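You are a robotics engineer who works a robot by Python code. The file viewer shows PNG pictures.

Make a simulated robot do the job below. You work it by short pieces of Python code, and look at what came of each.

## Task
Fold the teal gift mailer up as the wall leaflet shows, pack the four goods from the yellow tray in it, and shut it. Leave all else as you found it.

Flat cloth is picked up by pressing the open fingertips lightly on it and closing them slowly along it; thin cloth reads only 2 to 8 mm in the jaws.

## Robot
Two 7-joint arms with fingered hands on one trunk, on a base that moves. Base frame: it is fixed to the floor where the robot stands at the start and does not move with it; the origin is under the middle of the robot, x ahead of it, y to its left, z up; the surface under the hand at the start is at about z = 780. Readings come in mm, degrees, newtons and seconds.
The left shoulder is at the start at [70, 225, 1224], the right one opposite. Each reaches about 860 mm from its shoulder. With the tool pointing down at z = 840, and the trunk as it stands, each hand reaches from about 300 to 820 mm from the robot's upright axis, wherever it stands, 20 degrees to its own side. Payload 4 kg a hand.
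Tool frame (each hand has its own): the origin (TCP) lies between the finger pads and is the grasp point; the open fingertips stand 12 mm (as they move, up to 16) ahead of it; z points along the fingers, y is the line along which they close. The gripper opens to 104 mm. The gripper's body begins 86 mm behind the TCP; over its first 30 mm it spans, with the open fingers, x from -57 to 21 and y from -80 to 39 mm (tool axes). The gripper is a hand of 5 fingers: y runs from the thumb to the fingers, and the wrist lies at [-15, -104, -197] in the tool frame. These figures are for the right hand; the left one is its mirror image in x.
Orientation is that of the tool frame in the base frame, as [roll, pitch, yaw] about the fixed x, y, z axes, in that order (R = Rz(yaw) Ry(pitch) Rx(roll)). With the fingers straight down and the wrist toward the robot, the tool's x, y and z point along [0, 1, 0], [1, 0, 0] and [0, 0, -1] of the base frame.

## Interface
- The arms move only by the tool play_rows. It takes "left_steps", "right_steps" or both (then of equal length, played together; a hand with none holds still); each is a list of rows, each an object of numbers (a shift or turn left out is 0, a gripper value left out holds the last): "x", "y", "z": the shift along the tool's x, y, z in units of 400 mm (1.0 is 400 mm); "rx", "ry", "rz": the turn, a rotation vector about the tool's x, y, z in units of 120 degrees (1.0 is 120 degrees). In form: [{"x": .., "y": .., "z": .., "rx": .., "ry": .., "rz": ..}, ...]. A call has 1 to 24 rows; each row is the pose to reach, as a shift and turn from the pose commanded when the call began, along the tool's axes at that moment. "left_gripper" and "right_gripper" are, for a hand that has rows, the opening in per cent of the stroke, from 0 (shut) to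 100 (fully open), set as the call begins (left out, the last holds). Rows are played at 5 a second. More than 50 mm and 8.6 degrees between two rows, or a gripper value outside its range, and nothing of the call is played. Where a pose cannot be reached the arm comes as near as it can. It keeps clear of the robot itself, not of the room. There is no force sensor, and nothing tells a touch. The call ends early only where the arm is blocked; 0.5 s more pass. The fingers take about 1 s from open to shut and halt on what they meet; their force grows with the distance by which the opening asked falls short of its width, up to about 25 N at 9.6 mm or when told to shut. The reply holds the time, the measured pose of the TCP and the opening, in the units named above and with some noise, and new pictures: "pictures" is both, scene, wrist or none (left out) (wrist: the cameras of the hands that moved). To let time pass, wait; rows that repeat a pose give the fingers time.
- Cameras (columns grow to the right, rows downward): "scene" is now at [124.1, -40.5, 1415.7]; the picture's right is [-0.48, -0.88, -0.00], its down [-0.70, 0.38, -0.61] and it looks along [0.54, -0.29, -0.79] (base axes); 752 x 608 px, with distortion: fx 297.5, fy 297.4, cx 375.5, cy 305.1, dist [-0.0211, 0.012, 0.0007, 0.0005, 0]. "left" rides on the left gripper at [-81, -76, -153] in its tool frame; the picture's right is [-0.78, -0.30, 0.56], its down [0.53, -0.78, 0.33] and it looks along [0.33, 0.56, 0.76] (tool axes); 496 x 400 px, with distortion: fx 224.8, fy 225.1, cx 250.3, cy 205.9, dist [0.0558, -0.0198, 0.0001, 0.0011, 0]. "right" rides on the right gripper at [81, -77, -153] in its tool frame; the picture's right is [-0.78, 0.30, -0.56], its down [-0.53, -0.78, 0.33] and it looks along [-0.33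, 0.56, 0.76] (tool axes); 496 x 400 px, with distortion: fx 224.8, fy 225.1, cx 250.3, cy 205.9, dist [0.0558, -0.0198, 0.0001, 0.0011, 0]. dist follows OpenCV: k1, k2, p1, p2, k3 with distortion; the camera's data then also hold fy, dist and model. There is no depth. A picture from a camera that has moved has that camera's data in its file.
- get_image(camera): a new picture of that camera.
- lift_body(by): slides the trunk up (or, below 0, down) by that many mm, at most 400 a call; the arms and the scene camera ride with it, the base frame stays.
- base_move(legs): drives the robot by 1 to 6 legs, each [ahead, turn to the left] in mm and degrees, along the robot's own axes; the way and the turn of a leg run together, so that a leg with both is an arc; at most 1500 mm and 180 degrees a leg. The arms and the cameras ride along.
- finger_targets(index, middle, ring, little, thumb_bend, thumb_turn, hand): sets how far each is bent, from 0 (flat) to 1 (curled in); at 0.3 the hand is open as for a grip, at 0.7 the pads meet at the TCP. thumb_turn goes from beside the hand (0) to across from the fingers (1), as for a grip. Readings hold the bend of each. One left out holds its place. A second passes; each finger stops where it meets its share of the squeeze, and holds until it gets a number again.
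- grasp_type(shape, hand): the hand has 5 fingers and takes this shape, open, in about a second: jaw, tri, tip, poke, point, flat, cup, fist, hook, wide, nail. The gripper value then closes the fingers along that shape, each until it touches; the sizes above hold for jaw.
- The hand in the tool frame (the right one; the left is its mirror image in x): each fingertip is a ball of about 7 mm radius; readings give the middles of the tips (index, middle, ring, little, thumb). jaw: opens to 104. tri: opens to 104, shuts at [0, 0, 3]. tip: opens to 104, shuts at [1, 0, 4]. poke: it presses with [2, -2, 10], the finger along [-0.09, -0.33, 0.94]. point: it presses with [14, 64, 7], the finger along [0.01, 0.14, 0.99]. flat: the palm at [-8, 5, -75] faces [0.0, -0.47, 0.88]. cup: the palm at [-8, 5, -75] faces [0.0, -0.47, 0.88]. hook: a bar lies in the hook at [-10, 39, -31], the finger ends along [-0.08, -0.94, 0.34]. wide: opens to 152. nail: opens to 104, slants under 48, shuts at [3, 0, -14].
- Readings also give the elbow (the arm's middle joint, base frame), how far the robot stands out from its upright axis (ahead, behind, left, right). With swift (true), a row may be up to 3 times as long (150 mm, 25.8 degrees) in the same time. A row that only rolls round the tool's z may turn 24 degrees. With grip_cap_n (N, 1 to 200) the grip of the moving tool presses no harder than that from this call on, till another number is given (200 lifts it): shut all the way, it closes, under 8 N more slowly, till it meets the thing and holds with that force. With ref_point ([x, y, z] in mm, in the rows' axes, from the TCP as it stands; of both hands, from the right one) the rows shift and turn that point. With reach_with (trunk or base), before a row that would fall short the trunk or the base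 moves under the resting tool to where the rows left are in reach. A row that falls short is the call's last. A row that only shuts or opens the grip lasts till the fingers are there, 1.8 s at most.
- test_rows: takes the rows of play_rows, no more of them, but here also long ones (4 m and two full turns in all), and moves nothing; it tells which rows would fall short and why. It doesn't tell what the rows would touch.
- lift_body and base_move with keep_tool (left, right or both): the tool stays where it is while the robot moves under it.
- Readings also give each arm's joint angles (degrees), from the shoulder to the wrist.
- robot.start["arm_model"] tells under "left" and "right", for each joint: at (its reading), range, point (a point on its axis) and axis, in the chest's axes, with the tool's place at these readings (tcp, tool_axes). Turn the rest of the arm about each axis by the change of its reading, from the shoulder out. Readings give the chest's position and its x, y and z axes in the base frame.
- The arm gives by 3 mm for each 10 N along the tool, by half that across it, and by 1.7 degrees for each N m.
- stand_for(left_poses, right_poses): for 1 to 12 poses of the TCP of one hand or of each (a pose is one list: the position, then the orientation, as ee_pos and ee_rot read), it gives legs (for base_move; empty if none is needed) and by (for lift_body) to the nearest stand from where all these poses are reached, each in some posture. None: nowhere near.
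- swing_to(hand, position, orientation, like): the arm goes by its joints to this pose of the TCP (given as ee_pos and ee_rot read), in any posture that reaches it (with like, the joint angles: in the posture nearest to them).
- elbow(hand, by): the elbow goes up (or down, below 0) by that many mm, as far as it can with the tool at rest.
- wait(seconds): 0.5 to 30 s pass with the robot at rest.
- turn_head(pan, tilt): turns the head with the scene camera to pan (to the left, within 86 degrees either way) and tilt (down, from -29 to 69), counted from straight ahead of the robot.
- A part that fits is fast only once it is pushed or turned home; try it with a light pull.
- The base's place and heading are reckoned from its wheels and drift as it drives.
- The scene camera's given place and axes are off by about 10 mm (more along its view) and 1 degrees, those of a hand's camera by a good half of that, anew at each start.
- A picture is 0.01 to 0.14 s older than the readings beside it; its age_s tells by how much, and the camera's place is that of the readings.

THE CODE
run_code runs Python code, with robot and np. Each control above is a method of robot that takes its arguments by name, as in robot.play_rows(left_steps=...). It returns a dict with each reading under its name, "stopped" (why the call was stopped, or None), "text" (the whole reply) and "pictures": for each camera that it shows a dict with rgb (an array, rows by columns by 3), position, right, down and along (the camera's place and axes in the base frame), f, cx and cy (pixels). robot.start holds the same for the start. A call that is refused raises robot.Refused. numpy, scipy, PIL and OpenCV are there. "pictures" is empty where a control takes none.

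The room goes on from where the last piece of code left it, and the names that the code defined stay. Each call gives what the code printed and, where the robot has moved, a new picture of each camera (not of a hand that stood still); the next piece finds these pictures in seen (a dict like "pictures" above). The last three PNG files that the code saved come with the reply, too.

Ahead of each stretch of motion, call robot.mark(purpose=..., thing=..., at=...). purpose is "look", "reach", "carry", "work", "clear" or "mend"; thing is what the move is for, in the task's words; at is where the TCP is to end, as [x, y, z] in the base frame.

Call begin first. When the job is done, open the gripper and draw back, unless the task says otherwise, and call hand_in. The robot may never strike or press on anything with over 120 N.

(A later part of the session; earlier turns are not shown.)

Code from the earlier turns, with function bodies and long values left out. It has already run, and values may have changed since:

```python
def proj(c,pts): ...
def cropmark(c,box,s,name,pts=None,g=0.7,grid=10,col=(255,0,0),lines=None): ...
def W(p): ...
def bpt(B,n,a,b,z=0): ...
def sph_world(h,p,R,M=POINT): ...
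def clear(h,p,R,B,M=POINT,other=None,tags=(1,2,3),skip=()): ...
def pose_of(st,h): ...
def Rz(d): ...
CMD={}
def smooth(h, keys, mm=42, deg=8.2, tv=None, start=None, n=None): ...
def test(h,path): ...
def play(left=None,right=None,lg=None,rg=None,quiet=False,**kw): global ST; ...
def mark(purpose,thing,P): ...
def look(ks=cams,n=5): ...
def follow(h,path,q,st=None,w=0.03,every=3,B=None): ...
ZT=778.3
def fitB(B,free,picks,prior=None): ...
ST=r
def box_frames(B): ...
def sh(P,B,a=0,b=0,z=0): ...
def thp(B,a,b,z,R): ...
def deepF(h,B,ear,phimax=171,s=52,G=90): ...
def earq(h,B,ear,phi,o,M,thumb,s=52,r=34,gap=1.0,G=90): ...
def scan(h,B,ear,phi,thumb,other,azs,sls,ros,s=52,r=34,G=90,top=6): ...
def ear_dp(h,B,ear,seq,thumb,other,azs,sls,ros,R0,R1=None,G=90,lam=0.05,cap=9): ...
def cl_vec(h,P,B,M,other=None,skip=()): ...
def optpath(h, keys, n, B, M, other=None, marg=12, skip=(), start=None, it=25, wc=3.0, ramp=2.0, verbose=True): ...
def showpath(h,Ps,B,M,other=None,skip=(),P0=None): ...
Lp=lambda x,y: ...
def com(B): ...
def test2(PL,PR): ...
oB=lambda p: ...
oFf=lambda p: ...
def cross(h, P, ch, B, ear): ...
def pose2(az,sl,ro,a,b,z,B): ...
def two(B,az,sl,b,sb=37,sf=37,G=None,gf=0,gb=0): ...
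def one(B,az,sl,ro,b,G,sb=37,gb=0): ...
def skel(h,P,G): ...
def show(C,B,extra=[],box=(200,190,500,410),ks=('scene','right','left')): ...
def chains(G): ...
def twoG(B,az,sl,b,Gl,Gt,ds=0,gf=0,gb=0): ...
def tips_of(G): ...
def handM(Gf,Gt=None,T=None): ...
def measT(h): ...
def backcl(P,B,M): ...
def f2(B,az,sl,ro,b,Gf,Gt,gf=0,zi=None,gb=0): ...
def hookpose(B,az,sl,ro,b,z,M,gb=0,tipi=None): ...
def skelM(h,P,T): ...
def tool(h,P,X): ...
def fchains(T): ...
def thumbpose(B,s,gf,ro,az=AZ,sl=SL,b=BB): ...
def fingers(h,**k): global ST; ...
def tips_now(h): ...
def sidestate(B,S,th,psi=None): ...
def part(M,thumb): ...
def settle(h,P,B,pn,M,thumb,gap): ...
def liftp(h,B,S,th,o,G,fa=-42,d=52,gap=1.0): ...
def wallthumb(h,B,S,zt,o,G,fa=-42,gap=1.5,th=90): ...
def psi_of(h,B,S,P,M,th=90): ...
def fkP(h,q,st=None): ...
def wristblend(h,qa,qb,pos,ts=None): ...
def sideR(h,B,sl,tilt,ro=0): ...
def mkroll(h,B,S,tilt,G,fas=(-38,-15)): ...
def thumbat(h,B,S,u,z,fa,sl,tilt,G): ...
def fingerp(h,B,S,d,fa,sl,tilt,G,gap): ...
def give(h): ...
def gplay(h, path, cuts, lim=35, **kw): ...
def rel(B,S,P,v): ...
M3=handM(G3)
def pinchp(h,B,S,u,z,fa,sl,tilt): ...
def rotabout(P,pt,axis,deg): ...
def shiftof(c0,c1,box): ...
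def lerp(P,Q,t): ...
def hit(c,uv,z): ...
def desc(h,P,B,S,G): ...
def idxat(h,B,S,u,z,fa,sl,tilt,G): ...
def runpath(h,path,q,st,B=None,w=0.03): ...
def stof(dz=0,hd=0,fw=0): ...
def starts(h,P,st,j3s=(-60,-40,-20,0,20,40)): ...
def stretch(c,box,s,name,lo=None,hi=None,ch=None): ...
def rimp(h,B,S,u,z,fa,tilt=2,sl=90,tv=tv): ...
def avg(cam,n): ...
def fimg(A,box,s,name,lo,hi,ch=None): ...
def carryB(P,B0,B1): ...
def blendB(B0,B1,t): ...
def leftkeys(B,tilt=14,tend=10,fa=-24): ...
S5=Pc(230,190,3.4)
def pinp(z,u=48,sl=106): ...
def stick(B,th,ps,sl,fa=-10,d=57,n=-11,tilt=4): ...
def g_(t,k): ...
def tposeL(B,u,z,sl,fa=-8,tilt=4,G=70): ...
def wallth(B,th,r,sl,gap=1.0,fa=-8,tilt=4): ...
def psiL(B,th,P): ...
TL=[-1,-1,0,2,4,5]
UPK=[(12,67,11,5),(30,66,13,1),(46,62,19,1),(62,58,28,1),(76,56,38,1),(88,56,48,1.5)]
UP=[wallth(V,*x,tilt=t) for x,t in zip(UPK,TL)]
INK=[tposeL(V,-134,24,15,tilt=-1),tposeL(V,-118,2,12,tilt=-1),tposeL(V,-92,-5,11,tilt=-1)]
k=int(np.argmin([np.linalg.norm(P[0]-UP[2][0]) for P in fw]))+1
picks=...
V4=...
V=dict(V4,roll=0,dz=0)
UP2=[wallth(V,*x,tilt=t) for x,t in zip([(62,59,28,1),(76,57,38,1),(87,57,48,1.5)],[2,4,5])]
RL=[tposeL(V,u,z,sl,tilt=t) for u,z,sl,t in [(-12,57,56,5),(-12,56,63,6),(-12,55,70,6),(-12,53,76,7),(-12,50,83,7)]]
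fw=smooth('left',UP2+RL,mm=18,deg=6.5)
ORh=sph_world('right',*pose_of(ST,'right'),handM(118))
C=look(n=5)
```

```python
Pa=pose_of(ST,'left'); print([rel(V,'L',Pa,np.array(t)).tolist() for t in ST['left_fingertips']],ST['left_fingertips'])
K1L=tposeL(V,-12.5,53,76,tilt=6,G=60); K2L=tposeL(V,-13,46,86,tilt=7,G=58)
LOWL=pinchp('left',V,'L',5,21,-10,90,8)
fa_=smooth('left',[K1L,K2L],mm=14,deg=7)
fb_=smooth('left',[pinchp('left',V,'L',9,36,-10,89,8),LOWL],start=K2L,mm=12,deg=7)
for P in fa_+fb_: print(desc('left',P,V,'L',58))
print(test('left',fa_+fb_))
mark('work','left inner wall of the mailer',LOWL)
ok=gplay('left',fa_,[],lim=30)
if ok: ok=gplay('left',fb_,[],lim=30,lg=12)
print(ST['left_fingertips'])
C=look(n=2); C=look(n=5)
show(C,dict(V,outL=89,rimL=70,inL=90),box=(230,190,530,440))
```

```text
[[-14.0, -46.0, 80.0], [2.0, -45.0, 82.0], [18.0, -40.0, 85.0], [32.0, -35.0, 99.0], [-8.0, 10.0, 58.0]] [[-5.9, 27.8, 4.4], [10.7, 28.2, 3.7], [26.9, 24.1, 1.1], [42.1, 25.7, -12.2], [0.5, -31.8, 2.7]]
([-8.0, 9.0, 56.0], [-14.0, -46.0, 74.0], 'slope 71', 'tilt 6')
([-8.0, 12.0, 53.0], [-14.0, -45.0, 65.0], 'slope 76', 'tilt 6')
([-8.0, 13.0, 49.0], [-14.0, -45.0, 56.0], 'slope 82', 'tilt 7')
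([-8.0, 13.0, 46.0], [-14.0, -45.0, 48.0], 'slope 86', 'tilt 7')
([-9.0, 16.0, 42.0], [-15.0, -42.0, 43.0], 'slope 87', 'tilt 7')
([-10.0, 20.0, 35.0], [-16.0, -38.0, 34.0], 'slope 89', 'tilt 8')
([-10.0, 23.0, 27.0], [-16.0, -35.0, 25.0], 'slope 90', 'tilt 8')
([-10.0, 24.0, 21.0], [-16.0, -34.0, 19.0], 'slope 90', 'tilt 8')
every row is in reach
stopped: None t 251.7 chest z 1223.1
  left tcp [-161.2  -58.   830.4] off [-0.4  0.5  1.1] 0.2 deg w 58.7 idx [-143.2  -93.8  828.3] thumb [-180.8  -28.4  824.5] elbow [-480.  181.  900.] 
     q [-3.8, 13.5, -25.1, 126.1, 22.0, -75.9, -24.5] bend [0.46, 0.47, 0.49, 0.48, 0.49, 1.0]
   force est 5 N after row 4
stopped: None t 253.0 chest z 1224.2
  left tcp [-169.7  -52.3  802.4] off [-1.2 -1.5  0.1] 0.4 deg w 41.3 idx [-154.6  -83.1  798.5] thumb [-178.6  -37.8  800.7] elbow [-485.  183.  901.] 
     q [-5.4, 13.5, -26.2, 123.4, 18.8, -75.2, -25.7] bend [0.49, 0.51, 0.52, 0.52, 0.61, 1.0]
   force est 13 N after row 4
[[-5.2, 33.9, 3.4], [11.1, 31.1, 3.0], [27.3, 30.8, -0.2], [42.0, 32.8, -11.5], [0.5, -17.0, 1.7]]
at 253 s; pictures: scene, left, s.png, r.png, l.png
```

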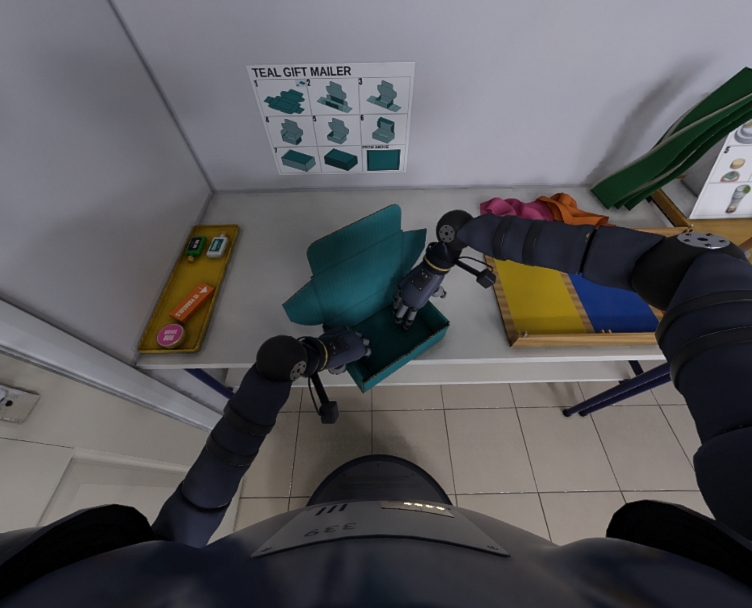

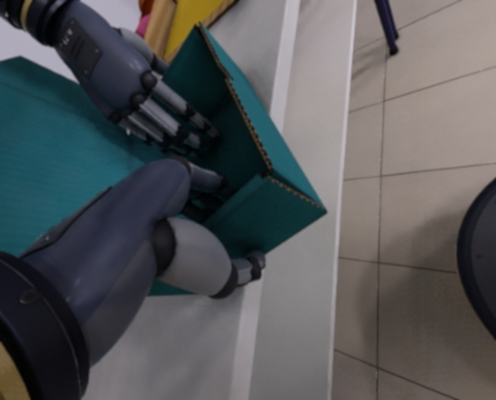

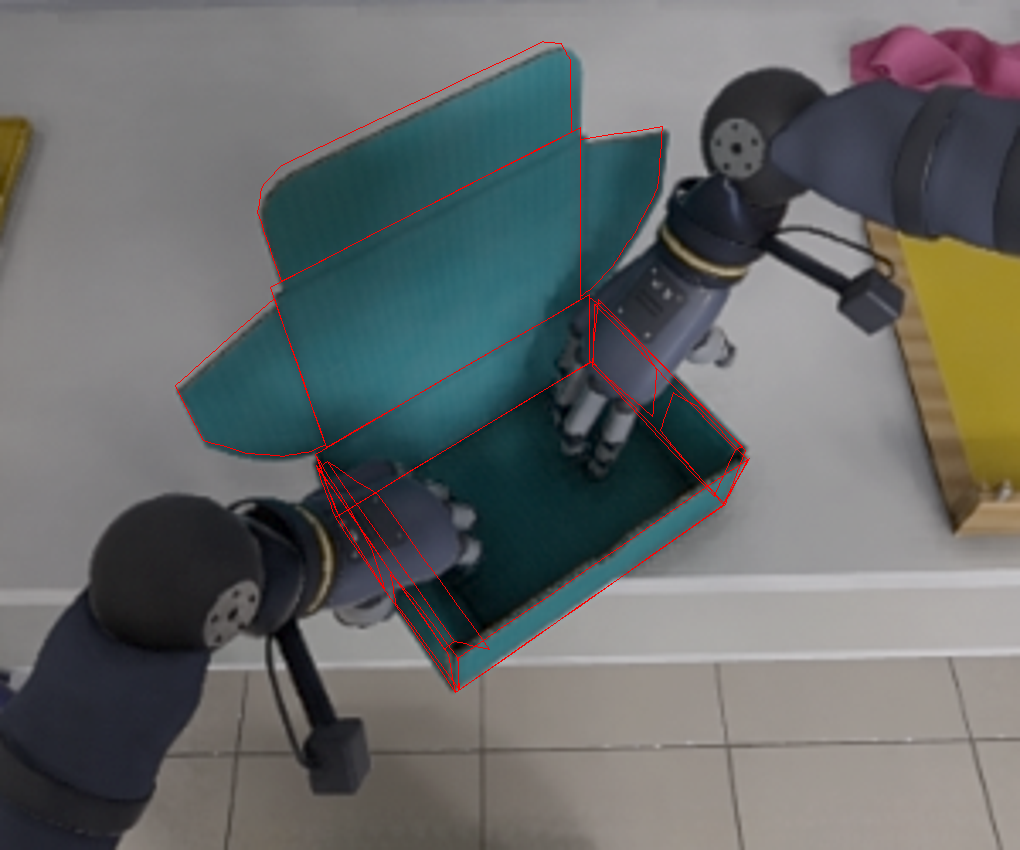

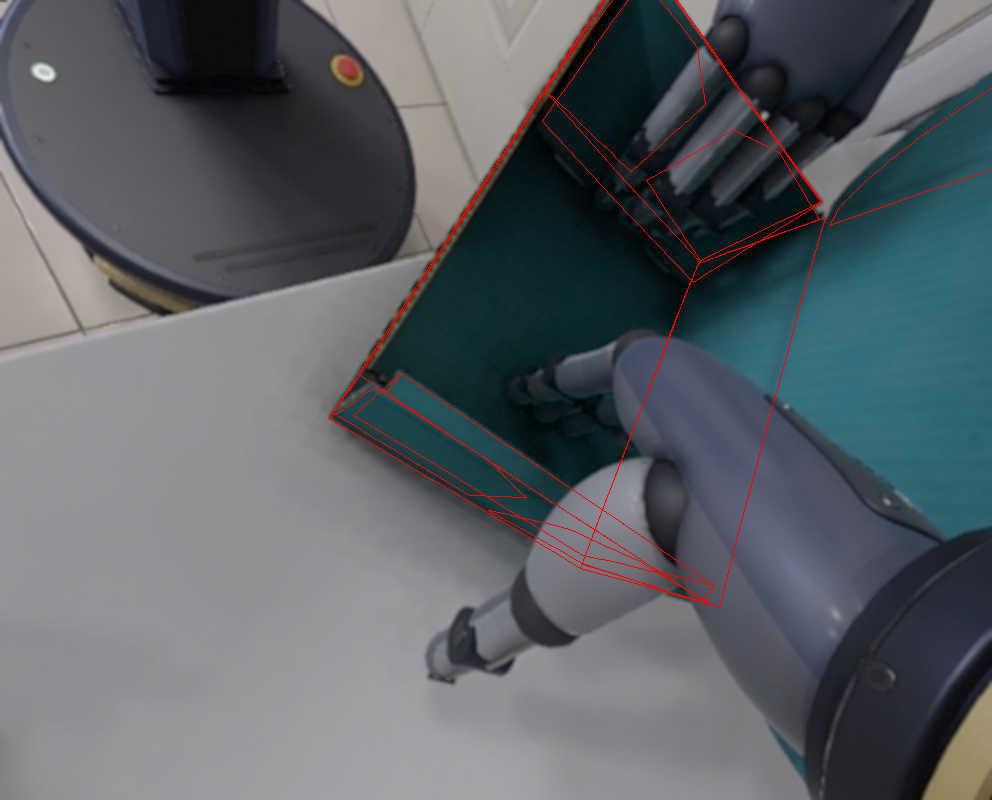

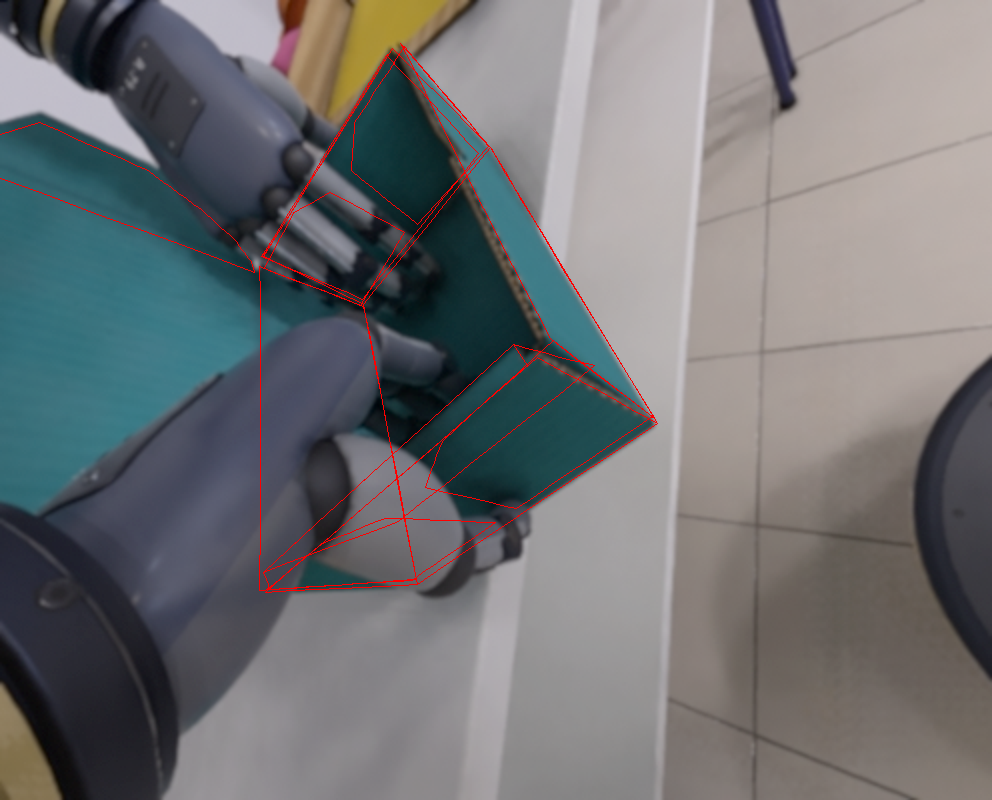

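```python
mark('work','tabs of the left inner wall',LOWL)
fingers('left',index=0.78,middle=0.78,ring=0.78,little=0.66,thumb_bend=0.72)
print([l for l in ST['text'].split('\n') if not l.startswith(('left_','right_','chest','robot x','stands','trunk','head'))])
C=look(n=2); C=look(n=6)
A=avg('right',30)
fimg(A,(260,20,420,150),6,'a.png',0,60)
cropmark(C['left'],(220,140,340,240),8,'b.png',grid=10,g=0.55)
```

```text
stopped: None t 254.4 chest z 1223.3
  left tcp [-166.   -53.   805.3] off [ 2.5 -2.2  3. ] 0.5 deg w 23.4 idx [-161.7  -76.9  800.6] thumb [-174.   -40.4  800.6] elbow [-487.  186.  899.] 
     q [-5.0, 13.4, -26.2, 123.4, 19.0, -75.6, -25.7] bend [0.58, 0.56, 0.63, 0.66, 0.68, 1.0]
[[-10.3, 22.3, 3.4], [11.3, 23.4, 5.9], [29.3, 17.8, -1.8], [42.7, 14.5, -11.9], [-0.3, -14.9, 4.7]]
['time_s: 254.4']
at 255 s; pictures: scene, left, a.png, b.png
```

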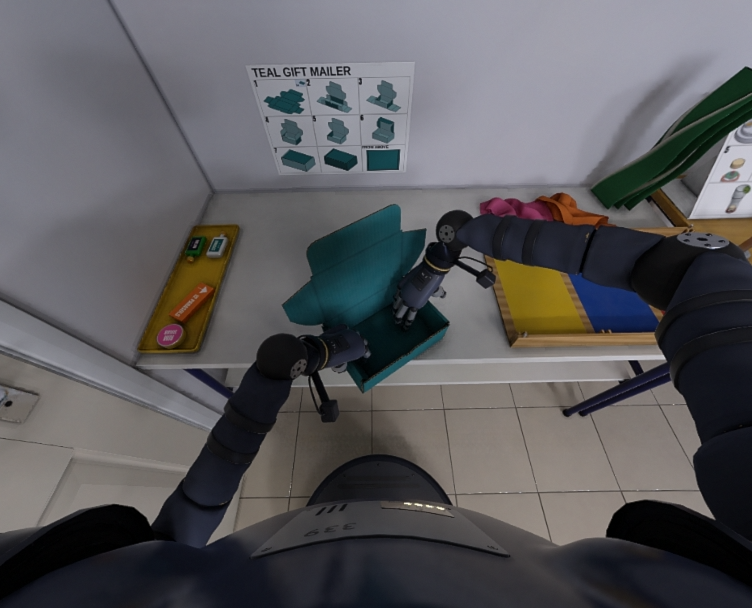

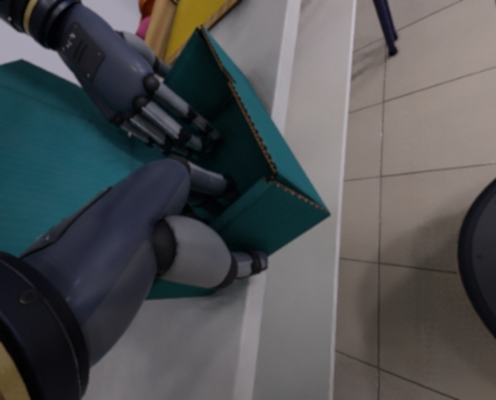

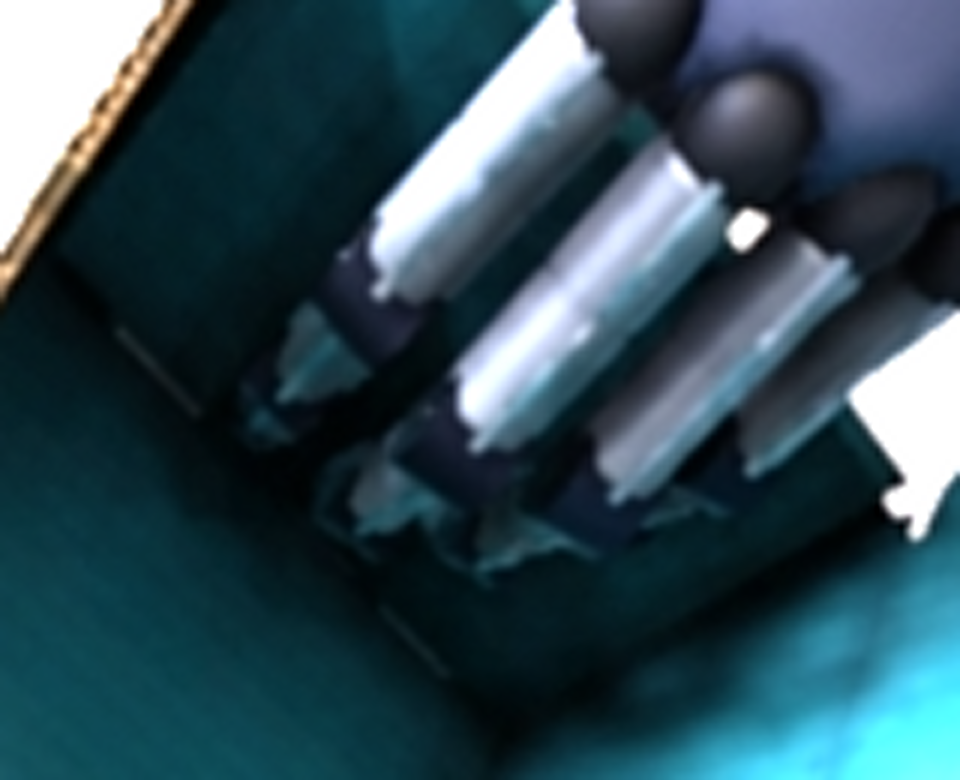

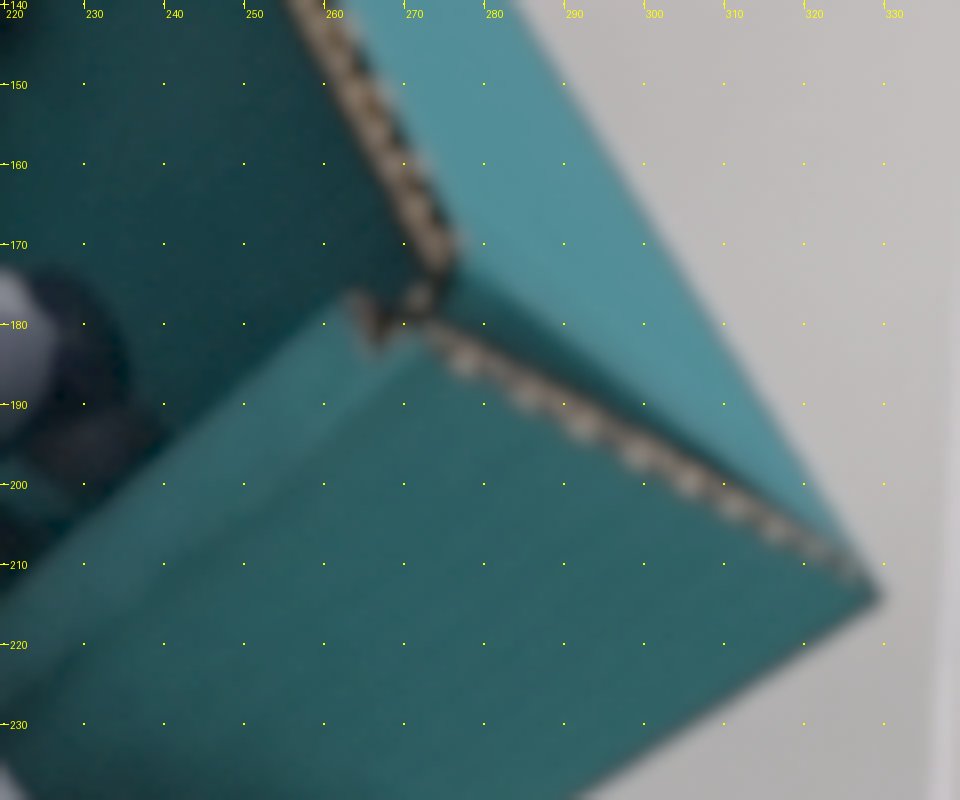

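```python
UPL=(LOWL[0]+np.array([0,0,7.]),LOWL[1])
mark('work','tabs of the left inner wall',UPL)
play(left=[UPL,UPL])
print(ST['left_fingertips'])
if ST['left_grip_width']>9: fingers('left',index=0.8,middle=0.8,ring=0.8,thumb_bend=0.72)
print([l for l in ST['text'].split('\n') if not l.startswith(('left_','right_','chest','robot x','stands','trunk','head'))])
C=look(n=2); C=look(n=6)
A=avg('right',30)
fimg(A,(260,20,420,150),6,'a.png',0,60)
cropmark(C['left'],(220,140,340,240),8,'b.png',grid=10,g=0.55)
```

```text
stopped: None t 255.4 chest z 1223.2
  left tcp [-168.6  -50.7  806.5] off [-0.1  0.1 -2.8] 0.6 deg w 22.9 idx [-165.7  -73.6  800.9] thumb [-177.7  -38.1  802.1] elbow [-485.  184.  897.] 
     q [-4.7, 13.4, -26.2, 123.9, 19.2, -76.6, -25.5] bend [0.59, 0.57, 0.64, 0.65, 0.68, 1.0]
[[-10.9, 20.7, 4.1], [12.4, 21.7, 6.0], [30.4, 16.9, -2.4], [41.5, 16.7, -12.3], [-1.1, -15.5, 4.3]]
stopped: None t 256.4 chest z 1222.8
  left tcp [-168.8  -51.4  807.3] off [-0.2 -0.6 -2. ] 0.8 deg w 21.6 idx [-161.3  -72.2  800.4] thumb [-175.9  -37.9  802.3] elbow [-483.  187.  901.] 
     q [-4.9, 13.6, -26.1, 124.1, 19.6, -76.3, -25.7] bend [0.57, 0.56, 0.64, 0.66, 0.69, 1.0]
[[-6.1, 21.5, 6.2], [11.9, 20.8, 8.5], [28.8, 16.6, -1.7], [42.1, 14.3, -12.3], [0.8, -15.2, 5.1]]
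['time_s: 256.4']
at 256 s; pictures: scene, left, a.png, b.png
```

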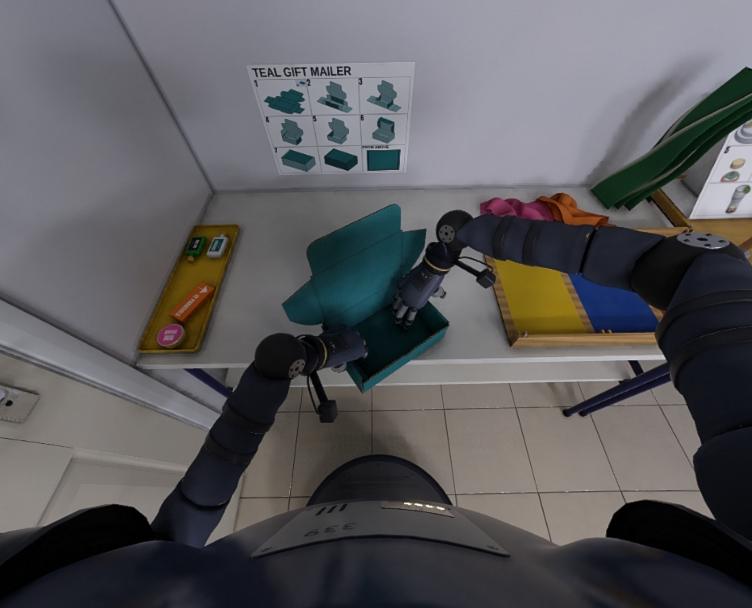

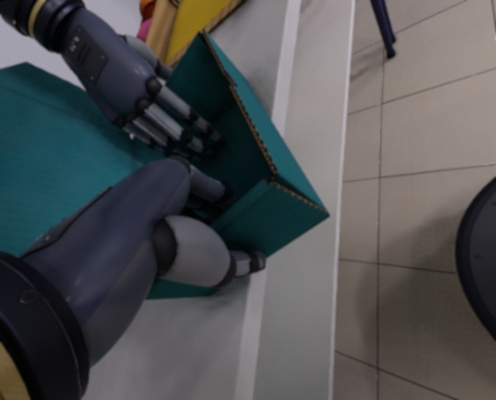

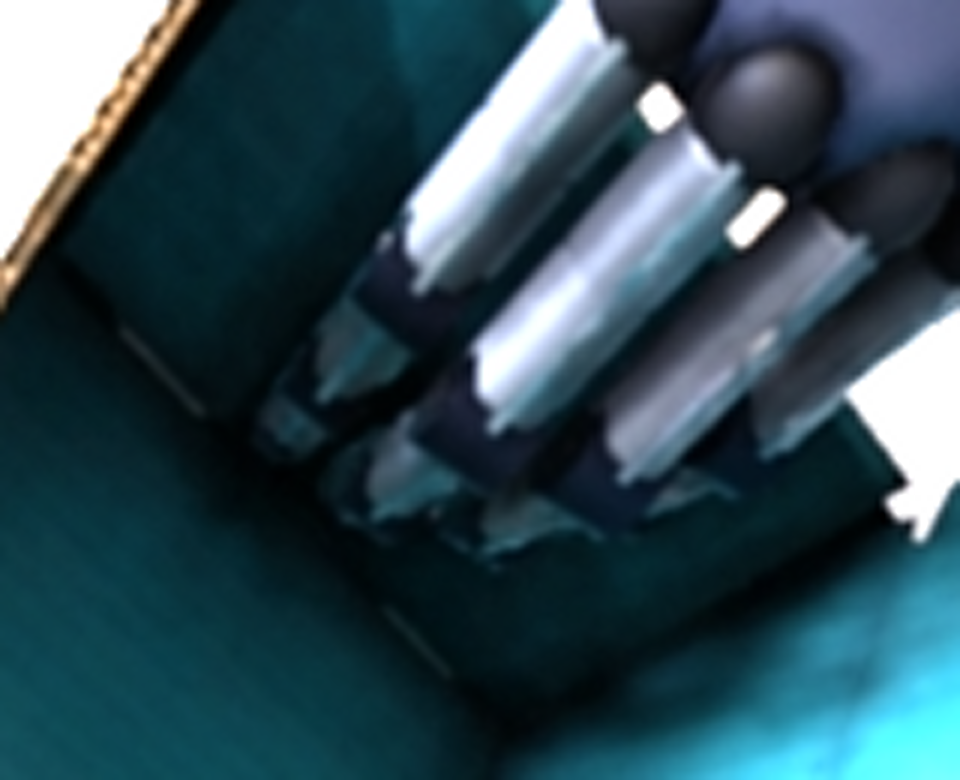

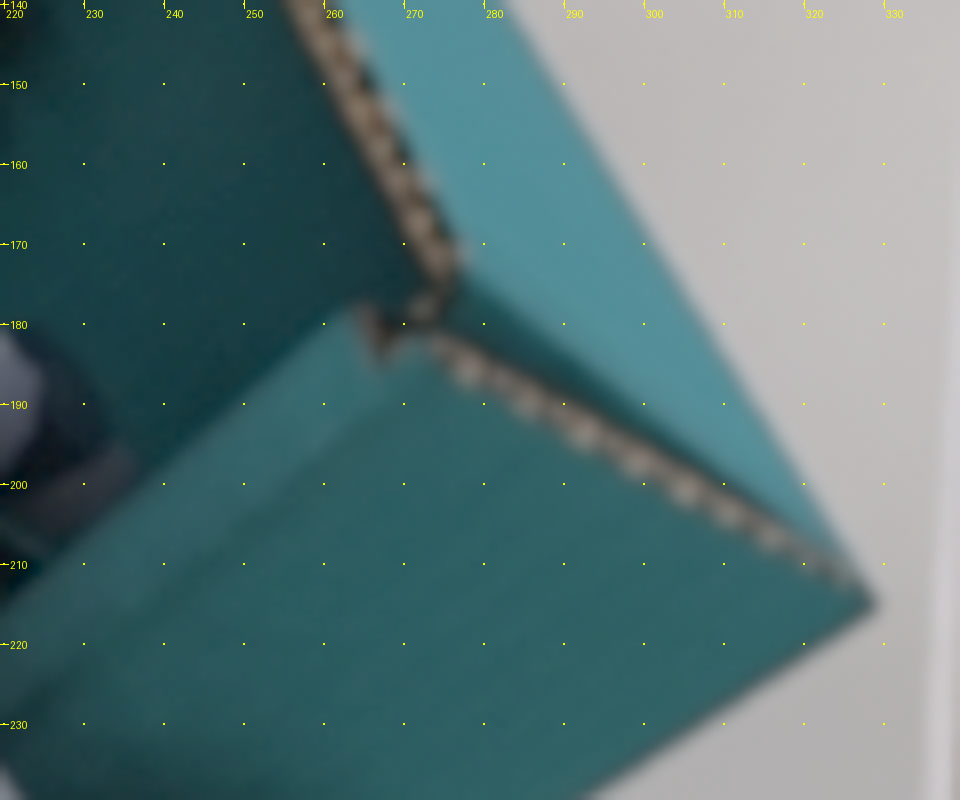

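```python
Pa=pose_of(ST,'left'); tp=CMD['left'][0]+CMD['left'][1]@np.array(ST['left_fingertips'][4]); ea=Rz(V['yaw'])@np.array([1,0,0.])
TP=[rotabout(CMD['left'],tp,ea,-d) for d in (5,10)]
TP=[(p+np.array([0,0,-1.]),R) for p,R in TP]
print([ (P[0]+P[1]@np.array(ST['left_fingertips'][0]))[2].round(1) for P in [CMD['left']]+TP],desc('left',TP[-1],V,'L',36))
mark('work','tabs of the left inner wall',TP[-1])
ok=gplay('left',TP+TP[-1:],[],lim=45)
print(ST['left_fingertips'])
print([l for l in ST['text'].split('\n') if not l.startswith(('left_','right_','chest','robot x','stands','trunk','head'))])
C=look(n=2); C=look(n=6)
A=avg('right',30)
fimg(A,(260,20,420,150),6,'a.png',0,60)
cropmark(C['left'],(220,140,340,240),8,'b.png',grid=10,g=0.55)
```

```text
[np.float64(802.3), np.float64(804.5), np.float64(807.7)] ([-10.0, 13.0, 26.0], [-16.0, -22.0, 31.0], 'slope 80', 'tilt 8')
stopped: None t 257.4 chest z 1222.8
  left tcp [-170.1  -51.1  809. ] off [-1.  -1.2 -1.8] 0.5 deg w 14.3 idx [-162.2  -66.8  804.3] thumb [-174.1  -40.7  803. ] elbow [-517.  205.  909.] 
     q [-10.7, 16.8, -22.8, 125.4, 25.5, -63.3, -28.8] bend [0.59, 0.6, 0.64, 0.65, 0.69, 1.0]
   force est 13 N after row 3
[[-3.2, 16.4, 7.2], [12.6, 16.9, 8.1], [29.4, 16.2, -1.7], [42.5, 15.6, -13.3], [1.9, -11.7, 4.4]]
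['time_s: 257.4', "left joints allow a turn about the tool's z of: [270.0, -30.0]"]
at 259 s; pictures: scene, left, a.png, b.png
```

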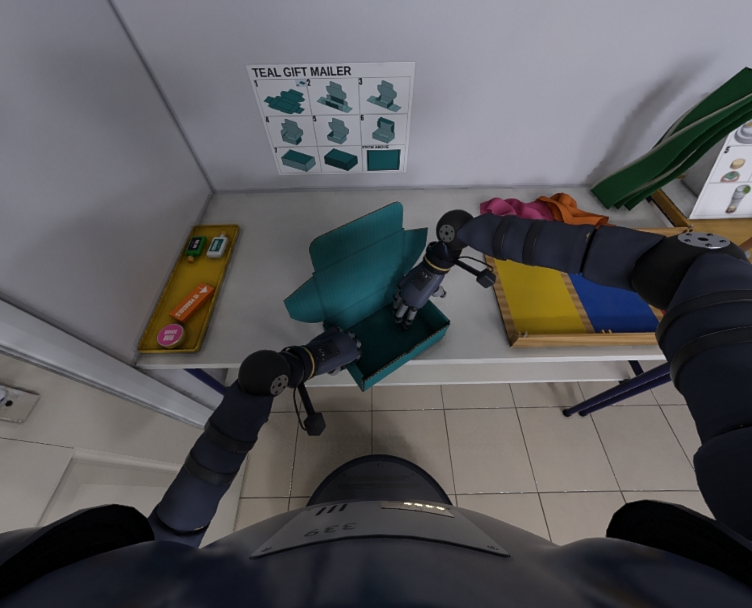

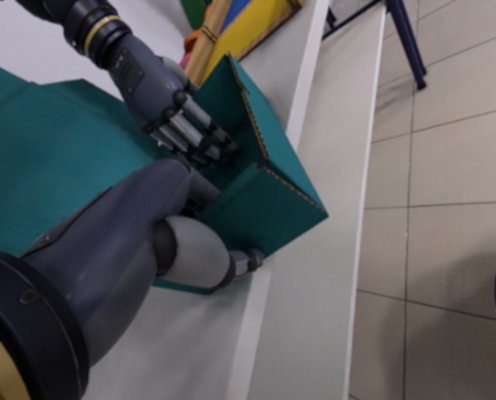

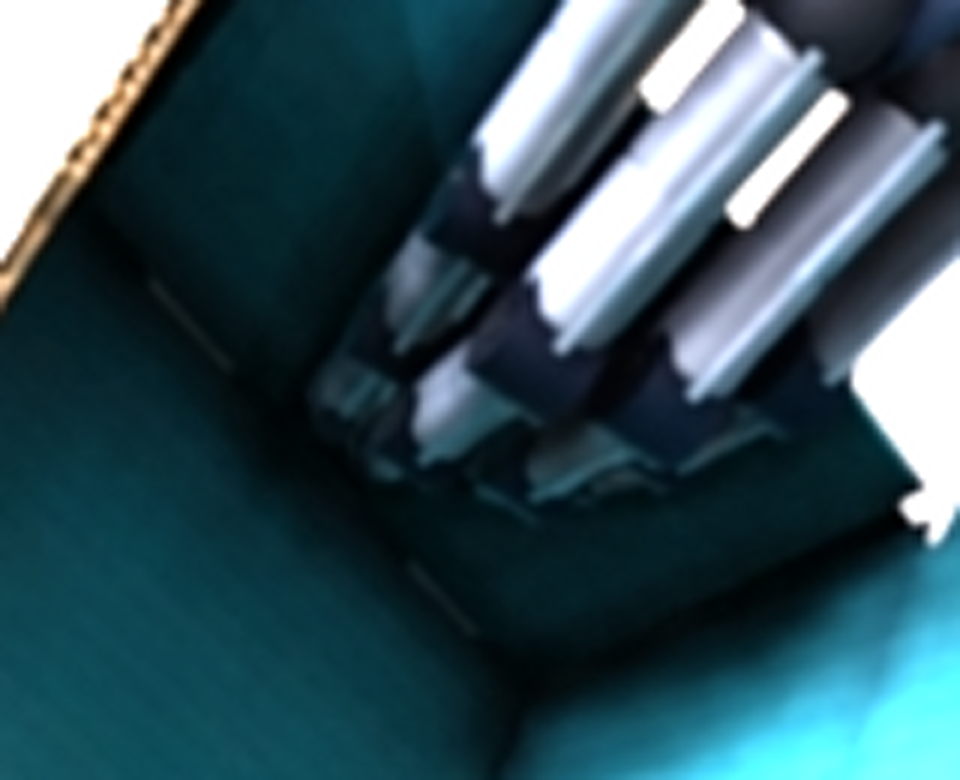

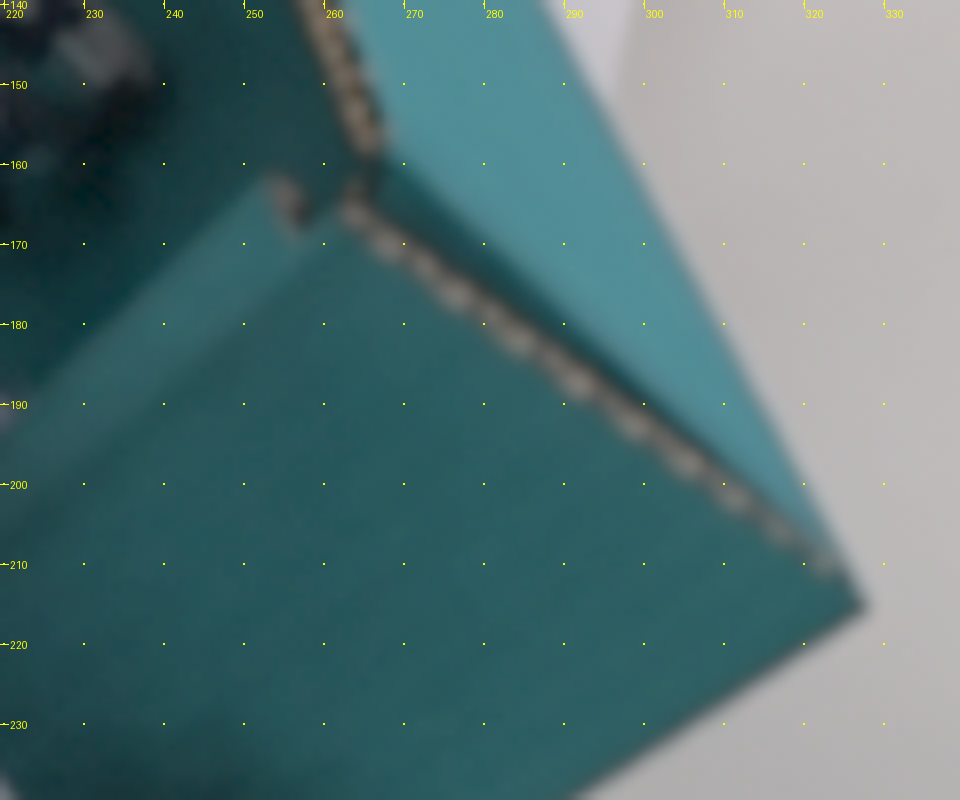

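```python
fingers('left',index=0.8,middle=0.8,ring=0.8,thumb_bend=0.72)
print([l for l in ST['text'].split('\n') if not l.startswith(('left_','right_','chest','robot x','stands','trunk','head'))])
C=look(n=2); C=look(n=6)
A=avg('right',30)
fimg(A,(260,20,420,150),6,'a.png',0,50)
cropmark(C['left'],(220,140,340,240),8,'b.png',grid=10,g=0.55)
```

```text
stopped: None t 260.7 chest z 1222.8
  left tcp [-169.7  -51.2  809.1] off [-0.6 -1.2 -1.7] 0.4 deg w 7.6 idx [-166.2  -63.6  803.9] thumb [-173.8  -42.8  804. ] elbow [-515.  203.  909.] 
     q [-10.9, 16.8, -22.7, 125.5, 25.3, -63.0, -28.8] bend [0.62, 0.67, 0.7, 0.66, 0.7, 1.0]
[[-5.0, 11.2, 6.6], [11.8, 10.3, 4.6], [26.1, 11.0, -3.9], [42.8, 14.4, -12.1], [0.8, -9.9, 3.6]]
['time_s: 260.7']
at 261 s; pictures: scene, left, a.png, b.png
```

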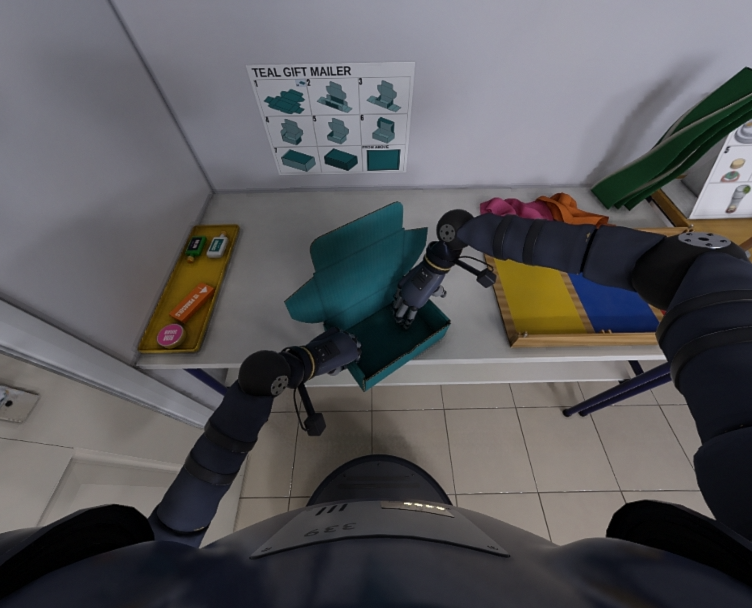

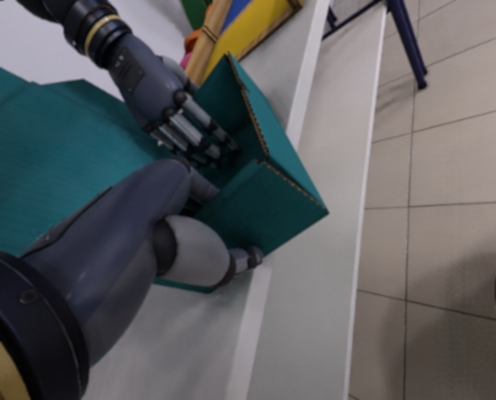

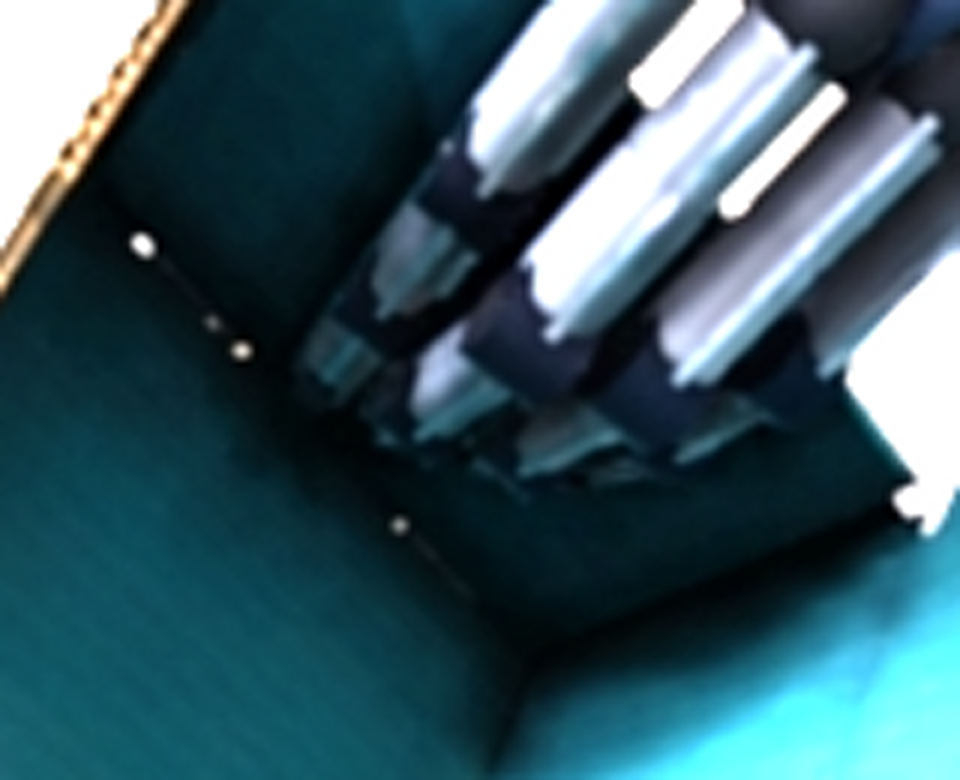

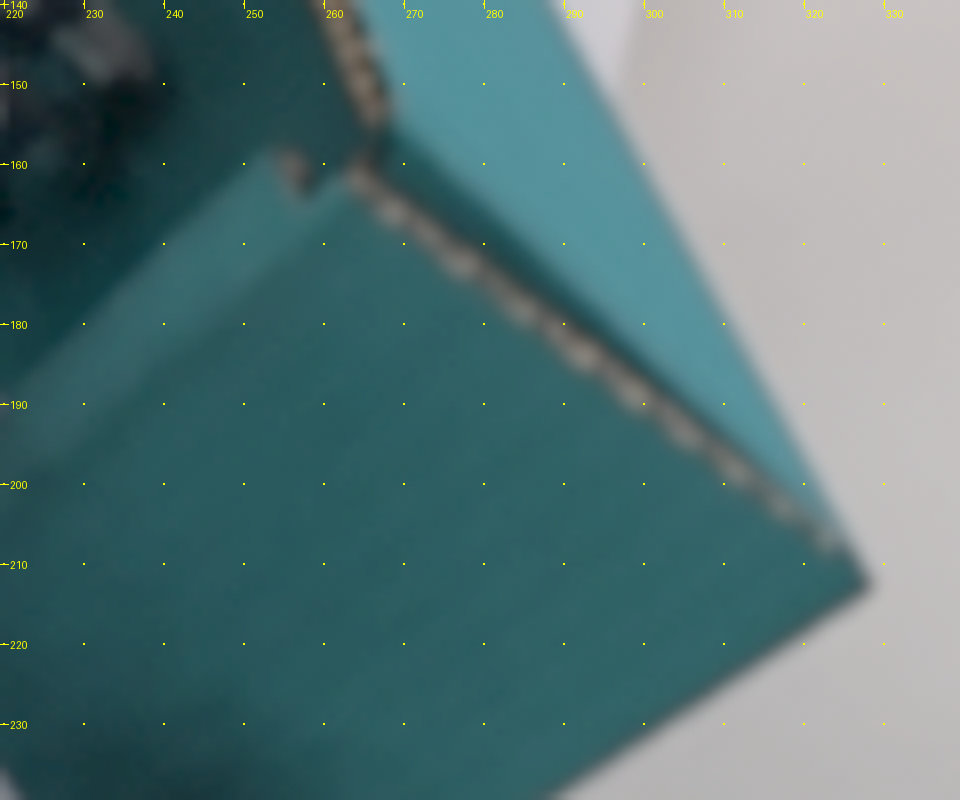

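```python
Aprev=A
tp=CMD['left'][0]+CMD['left'][1]@np.array([0,0,4.])
TD=[rotabout(CMD['left'],tp,ea,d) for d in (5,10,15)]
TD=[(p+np.array([0,0,-z]),R) for (p,R),z in zip(TD,(2,5,8))]
print(desc('left',TD[-1],V,'L',20),test('left',TD))
mark('work','tabs of the left inner wall',TD[-1])
ok=gplay('left',TD,[],lim=45)
print(ST['left_fingertips'])
print([l for l in ST['text'].split('\n') if not l.startswith(('left_','right_','chest','robot x','stands','trunk','head'))])
C=look(n=2); C=look(n=6)
A=avg('right',30)
fimg(A,(260,20,420,150),6,'a.png',0,50)
cropmark(C['left'],(220,140,340,240),8,'b.png',grid=10,g=0.55)
```

```text
([-10.0, 5.0, 22.0], [-16.0, -14.0, 19.0], 'slope 85', 'tilt 8') every row is in reach
stopped: None t 261.7 chest z 1222.9
  left tcp [-168.1  -49.8  803.8] off [0.4 0.9 0.9] 0.1 deg w 6.9 idx [-170.   -61.7  796.7] thumb [-172.6  -41.9  801.9] elbow [-468.  176.  901.] 
     q [-1.9, 12.2, -28.4, 122.5, 15.9, -82.1, -23.7] bend [0.65, 0.69, 0.71, 0.66, 0.69, 1.0]
   force est 8 N after row 3
[[-9.0, 9.3, 5.1], [10.8, 8.5, 4.5], [26.3, 7.4, -6.4], [42.9, 14.9, -11.9], [0.4, -8.9, 2.8]]
['time_s: 261.7', "left joints allow a turn about the tool's z of: [220.0, -50.0]"]
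at 262 s; pictures: scene, left, a.png, b.png
```

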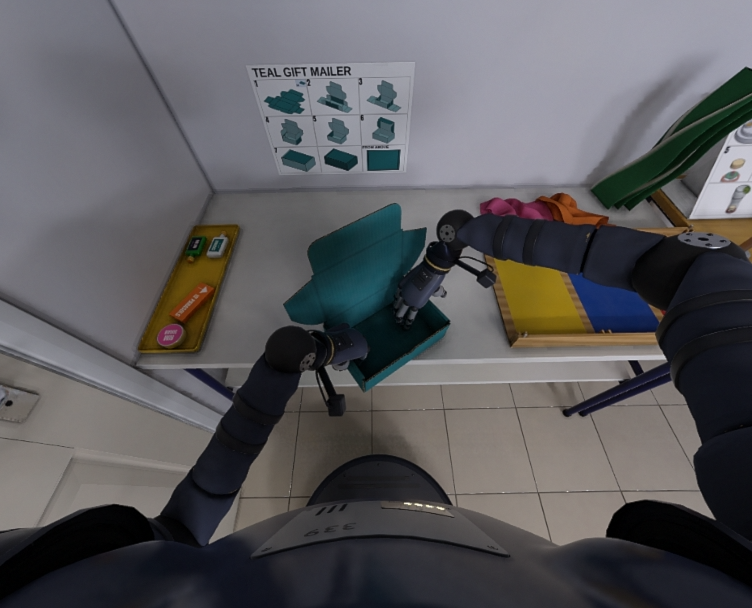

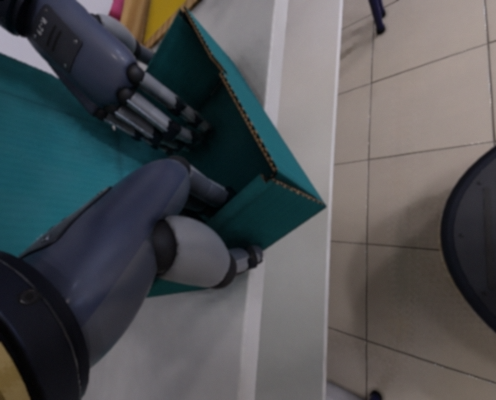

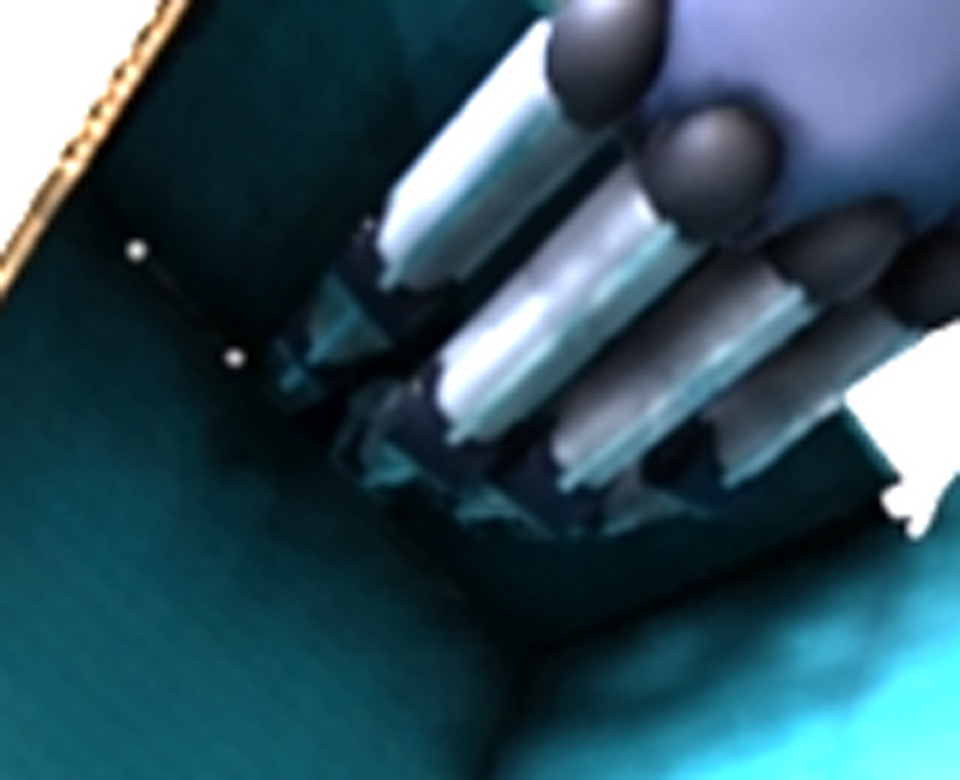

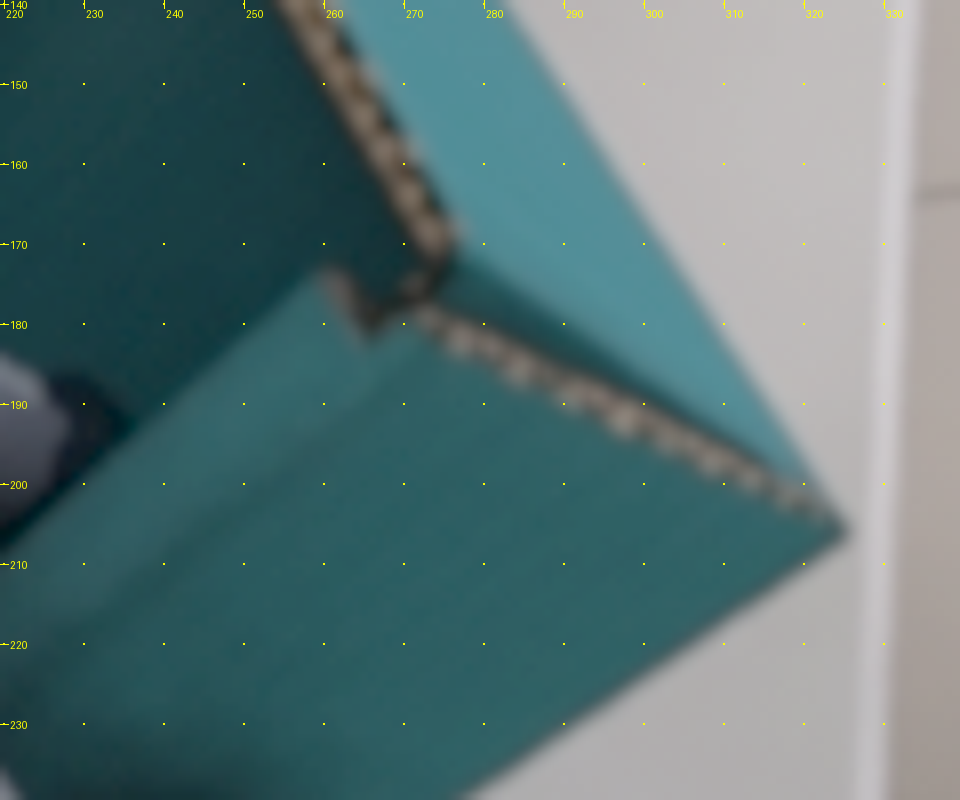

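```python
picks=[(C['left'],'base',(-74.5,113),(326,206)),(C['left'],'front',(-149,111),(275,171)),(C['left'],'outL',(-74.5,189),(271.5,180)),(C['left'],'front',(-149,-111),(185,10)),
(C['scene'],'base',(-74.5,113),(365.5,390.5)),(C['scene'],'front',(-149,-111),(451,323.5)),(C['scene'],'dustL',(265,168),(283,303.5)),(C['scene'],'dustR',(265,-168),(426.5,228))]
V=fitB(dict(V,outL=90,rimL=75,inL=105),['a','b','yaw','front','back','outL'],picks)
for al in (50,60,70,80,90): 
    p=[proj(C['left'],W(bpt(dict(V,rimL=al),'rimL',-71,b,-1)))[0] for b in (189,196)]; print(al,p[0].round(1),(p[1]-p[0]).round(1))
A=avg('left',40)
fimg(A,(160,0,290,180),5.5,'a.png',0,45)
show(C,V,box=(230,190,530,440),ks=('scene','left'))
```

```text
{'a': -96.1, 'b': -136.5, 'yaw': 34.5, 'back': 85.6, 'front': 87.0, 'earFR': 89, 'earFL': 88, 'earBR': 87.5, 'lid': 0, 'earBL': 87, 'outR': 90.7, 'rimR': 68, 'inR': 113, 'outL': 89.2, 'roll': 0, 'dz': 0, 'rimL': 75, 'inL': 105} res [1.2 1.4 0.4 1.8 1.5 1.3 0.8 1.1]
50 [266.  184.9] [-9.  -9.7]
60 [265.8 184.7] [ -8.3 -10.2]
70 [265.6 184.4] [ -7.4 -10.3]
80 [265.4 184.2] [ -6.4 -10.1]
90 [265.3 183.9] [-5.1 -9.6]
at 262 s; pictures: a.png, s.png, l.png
```

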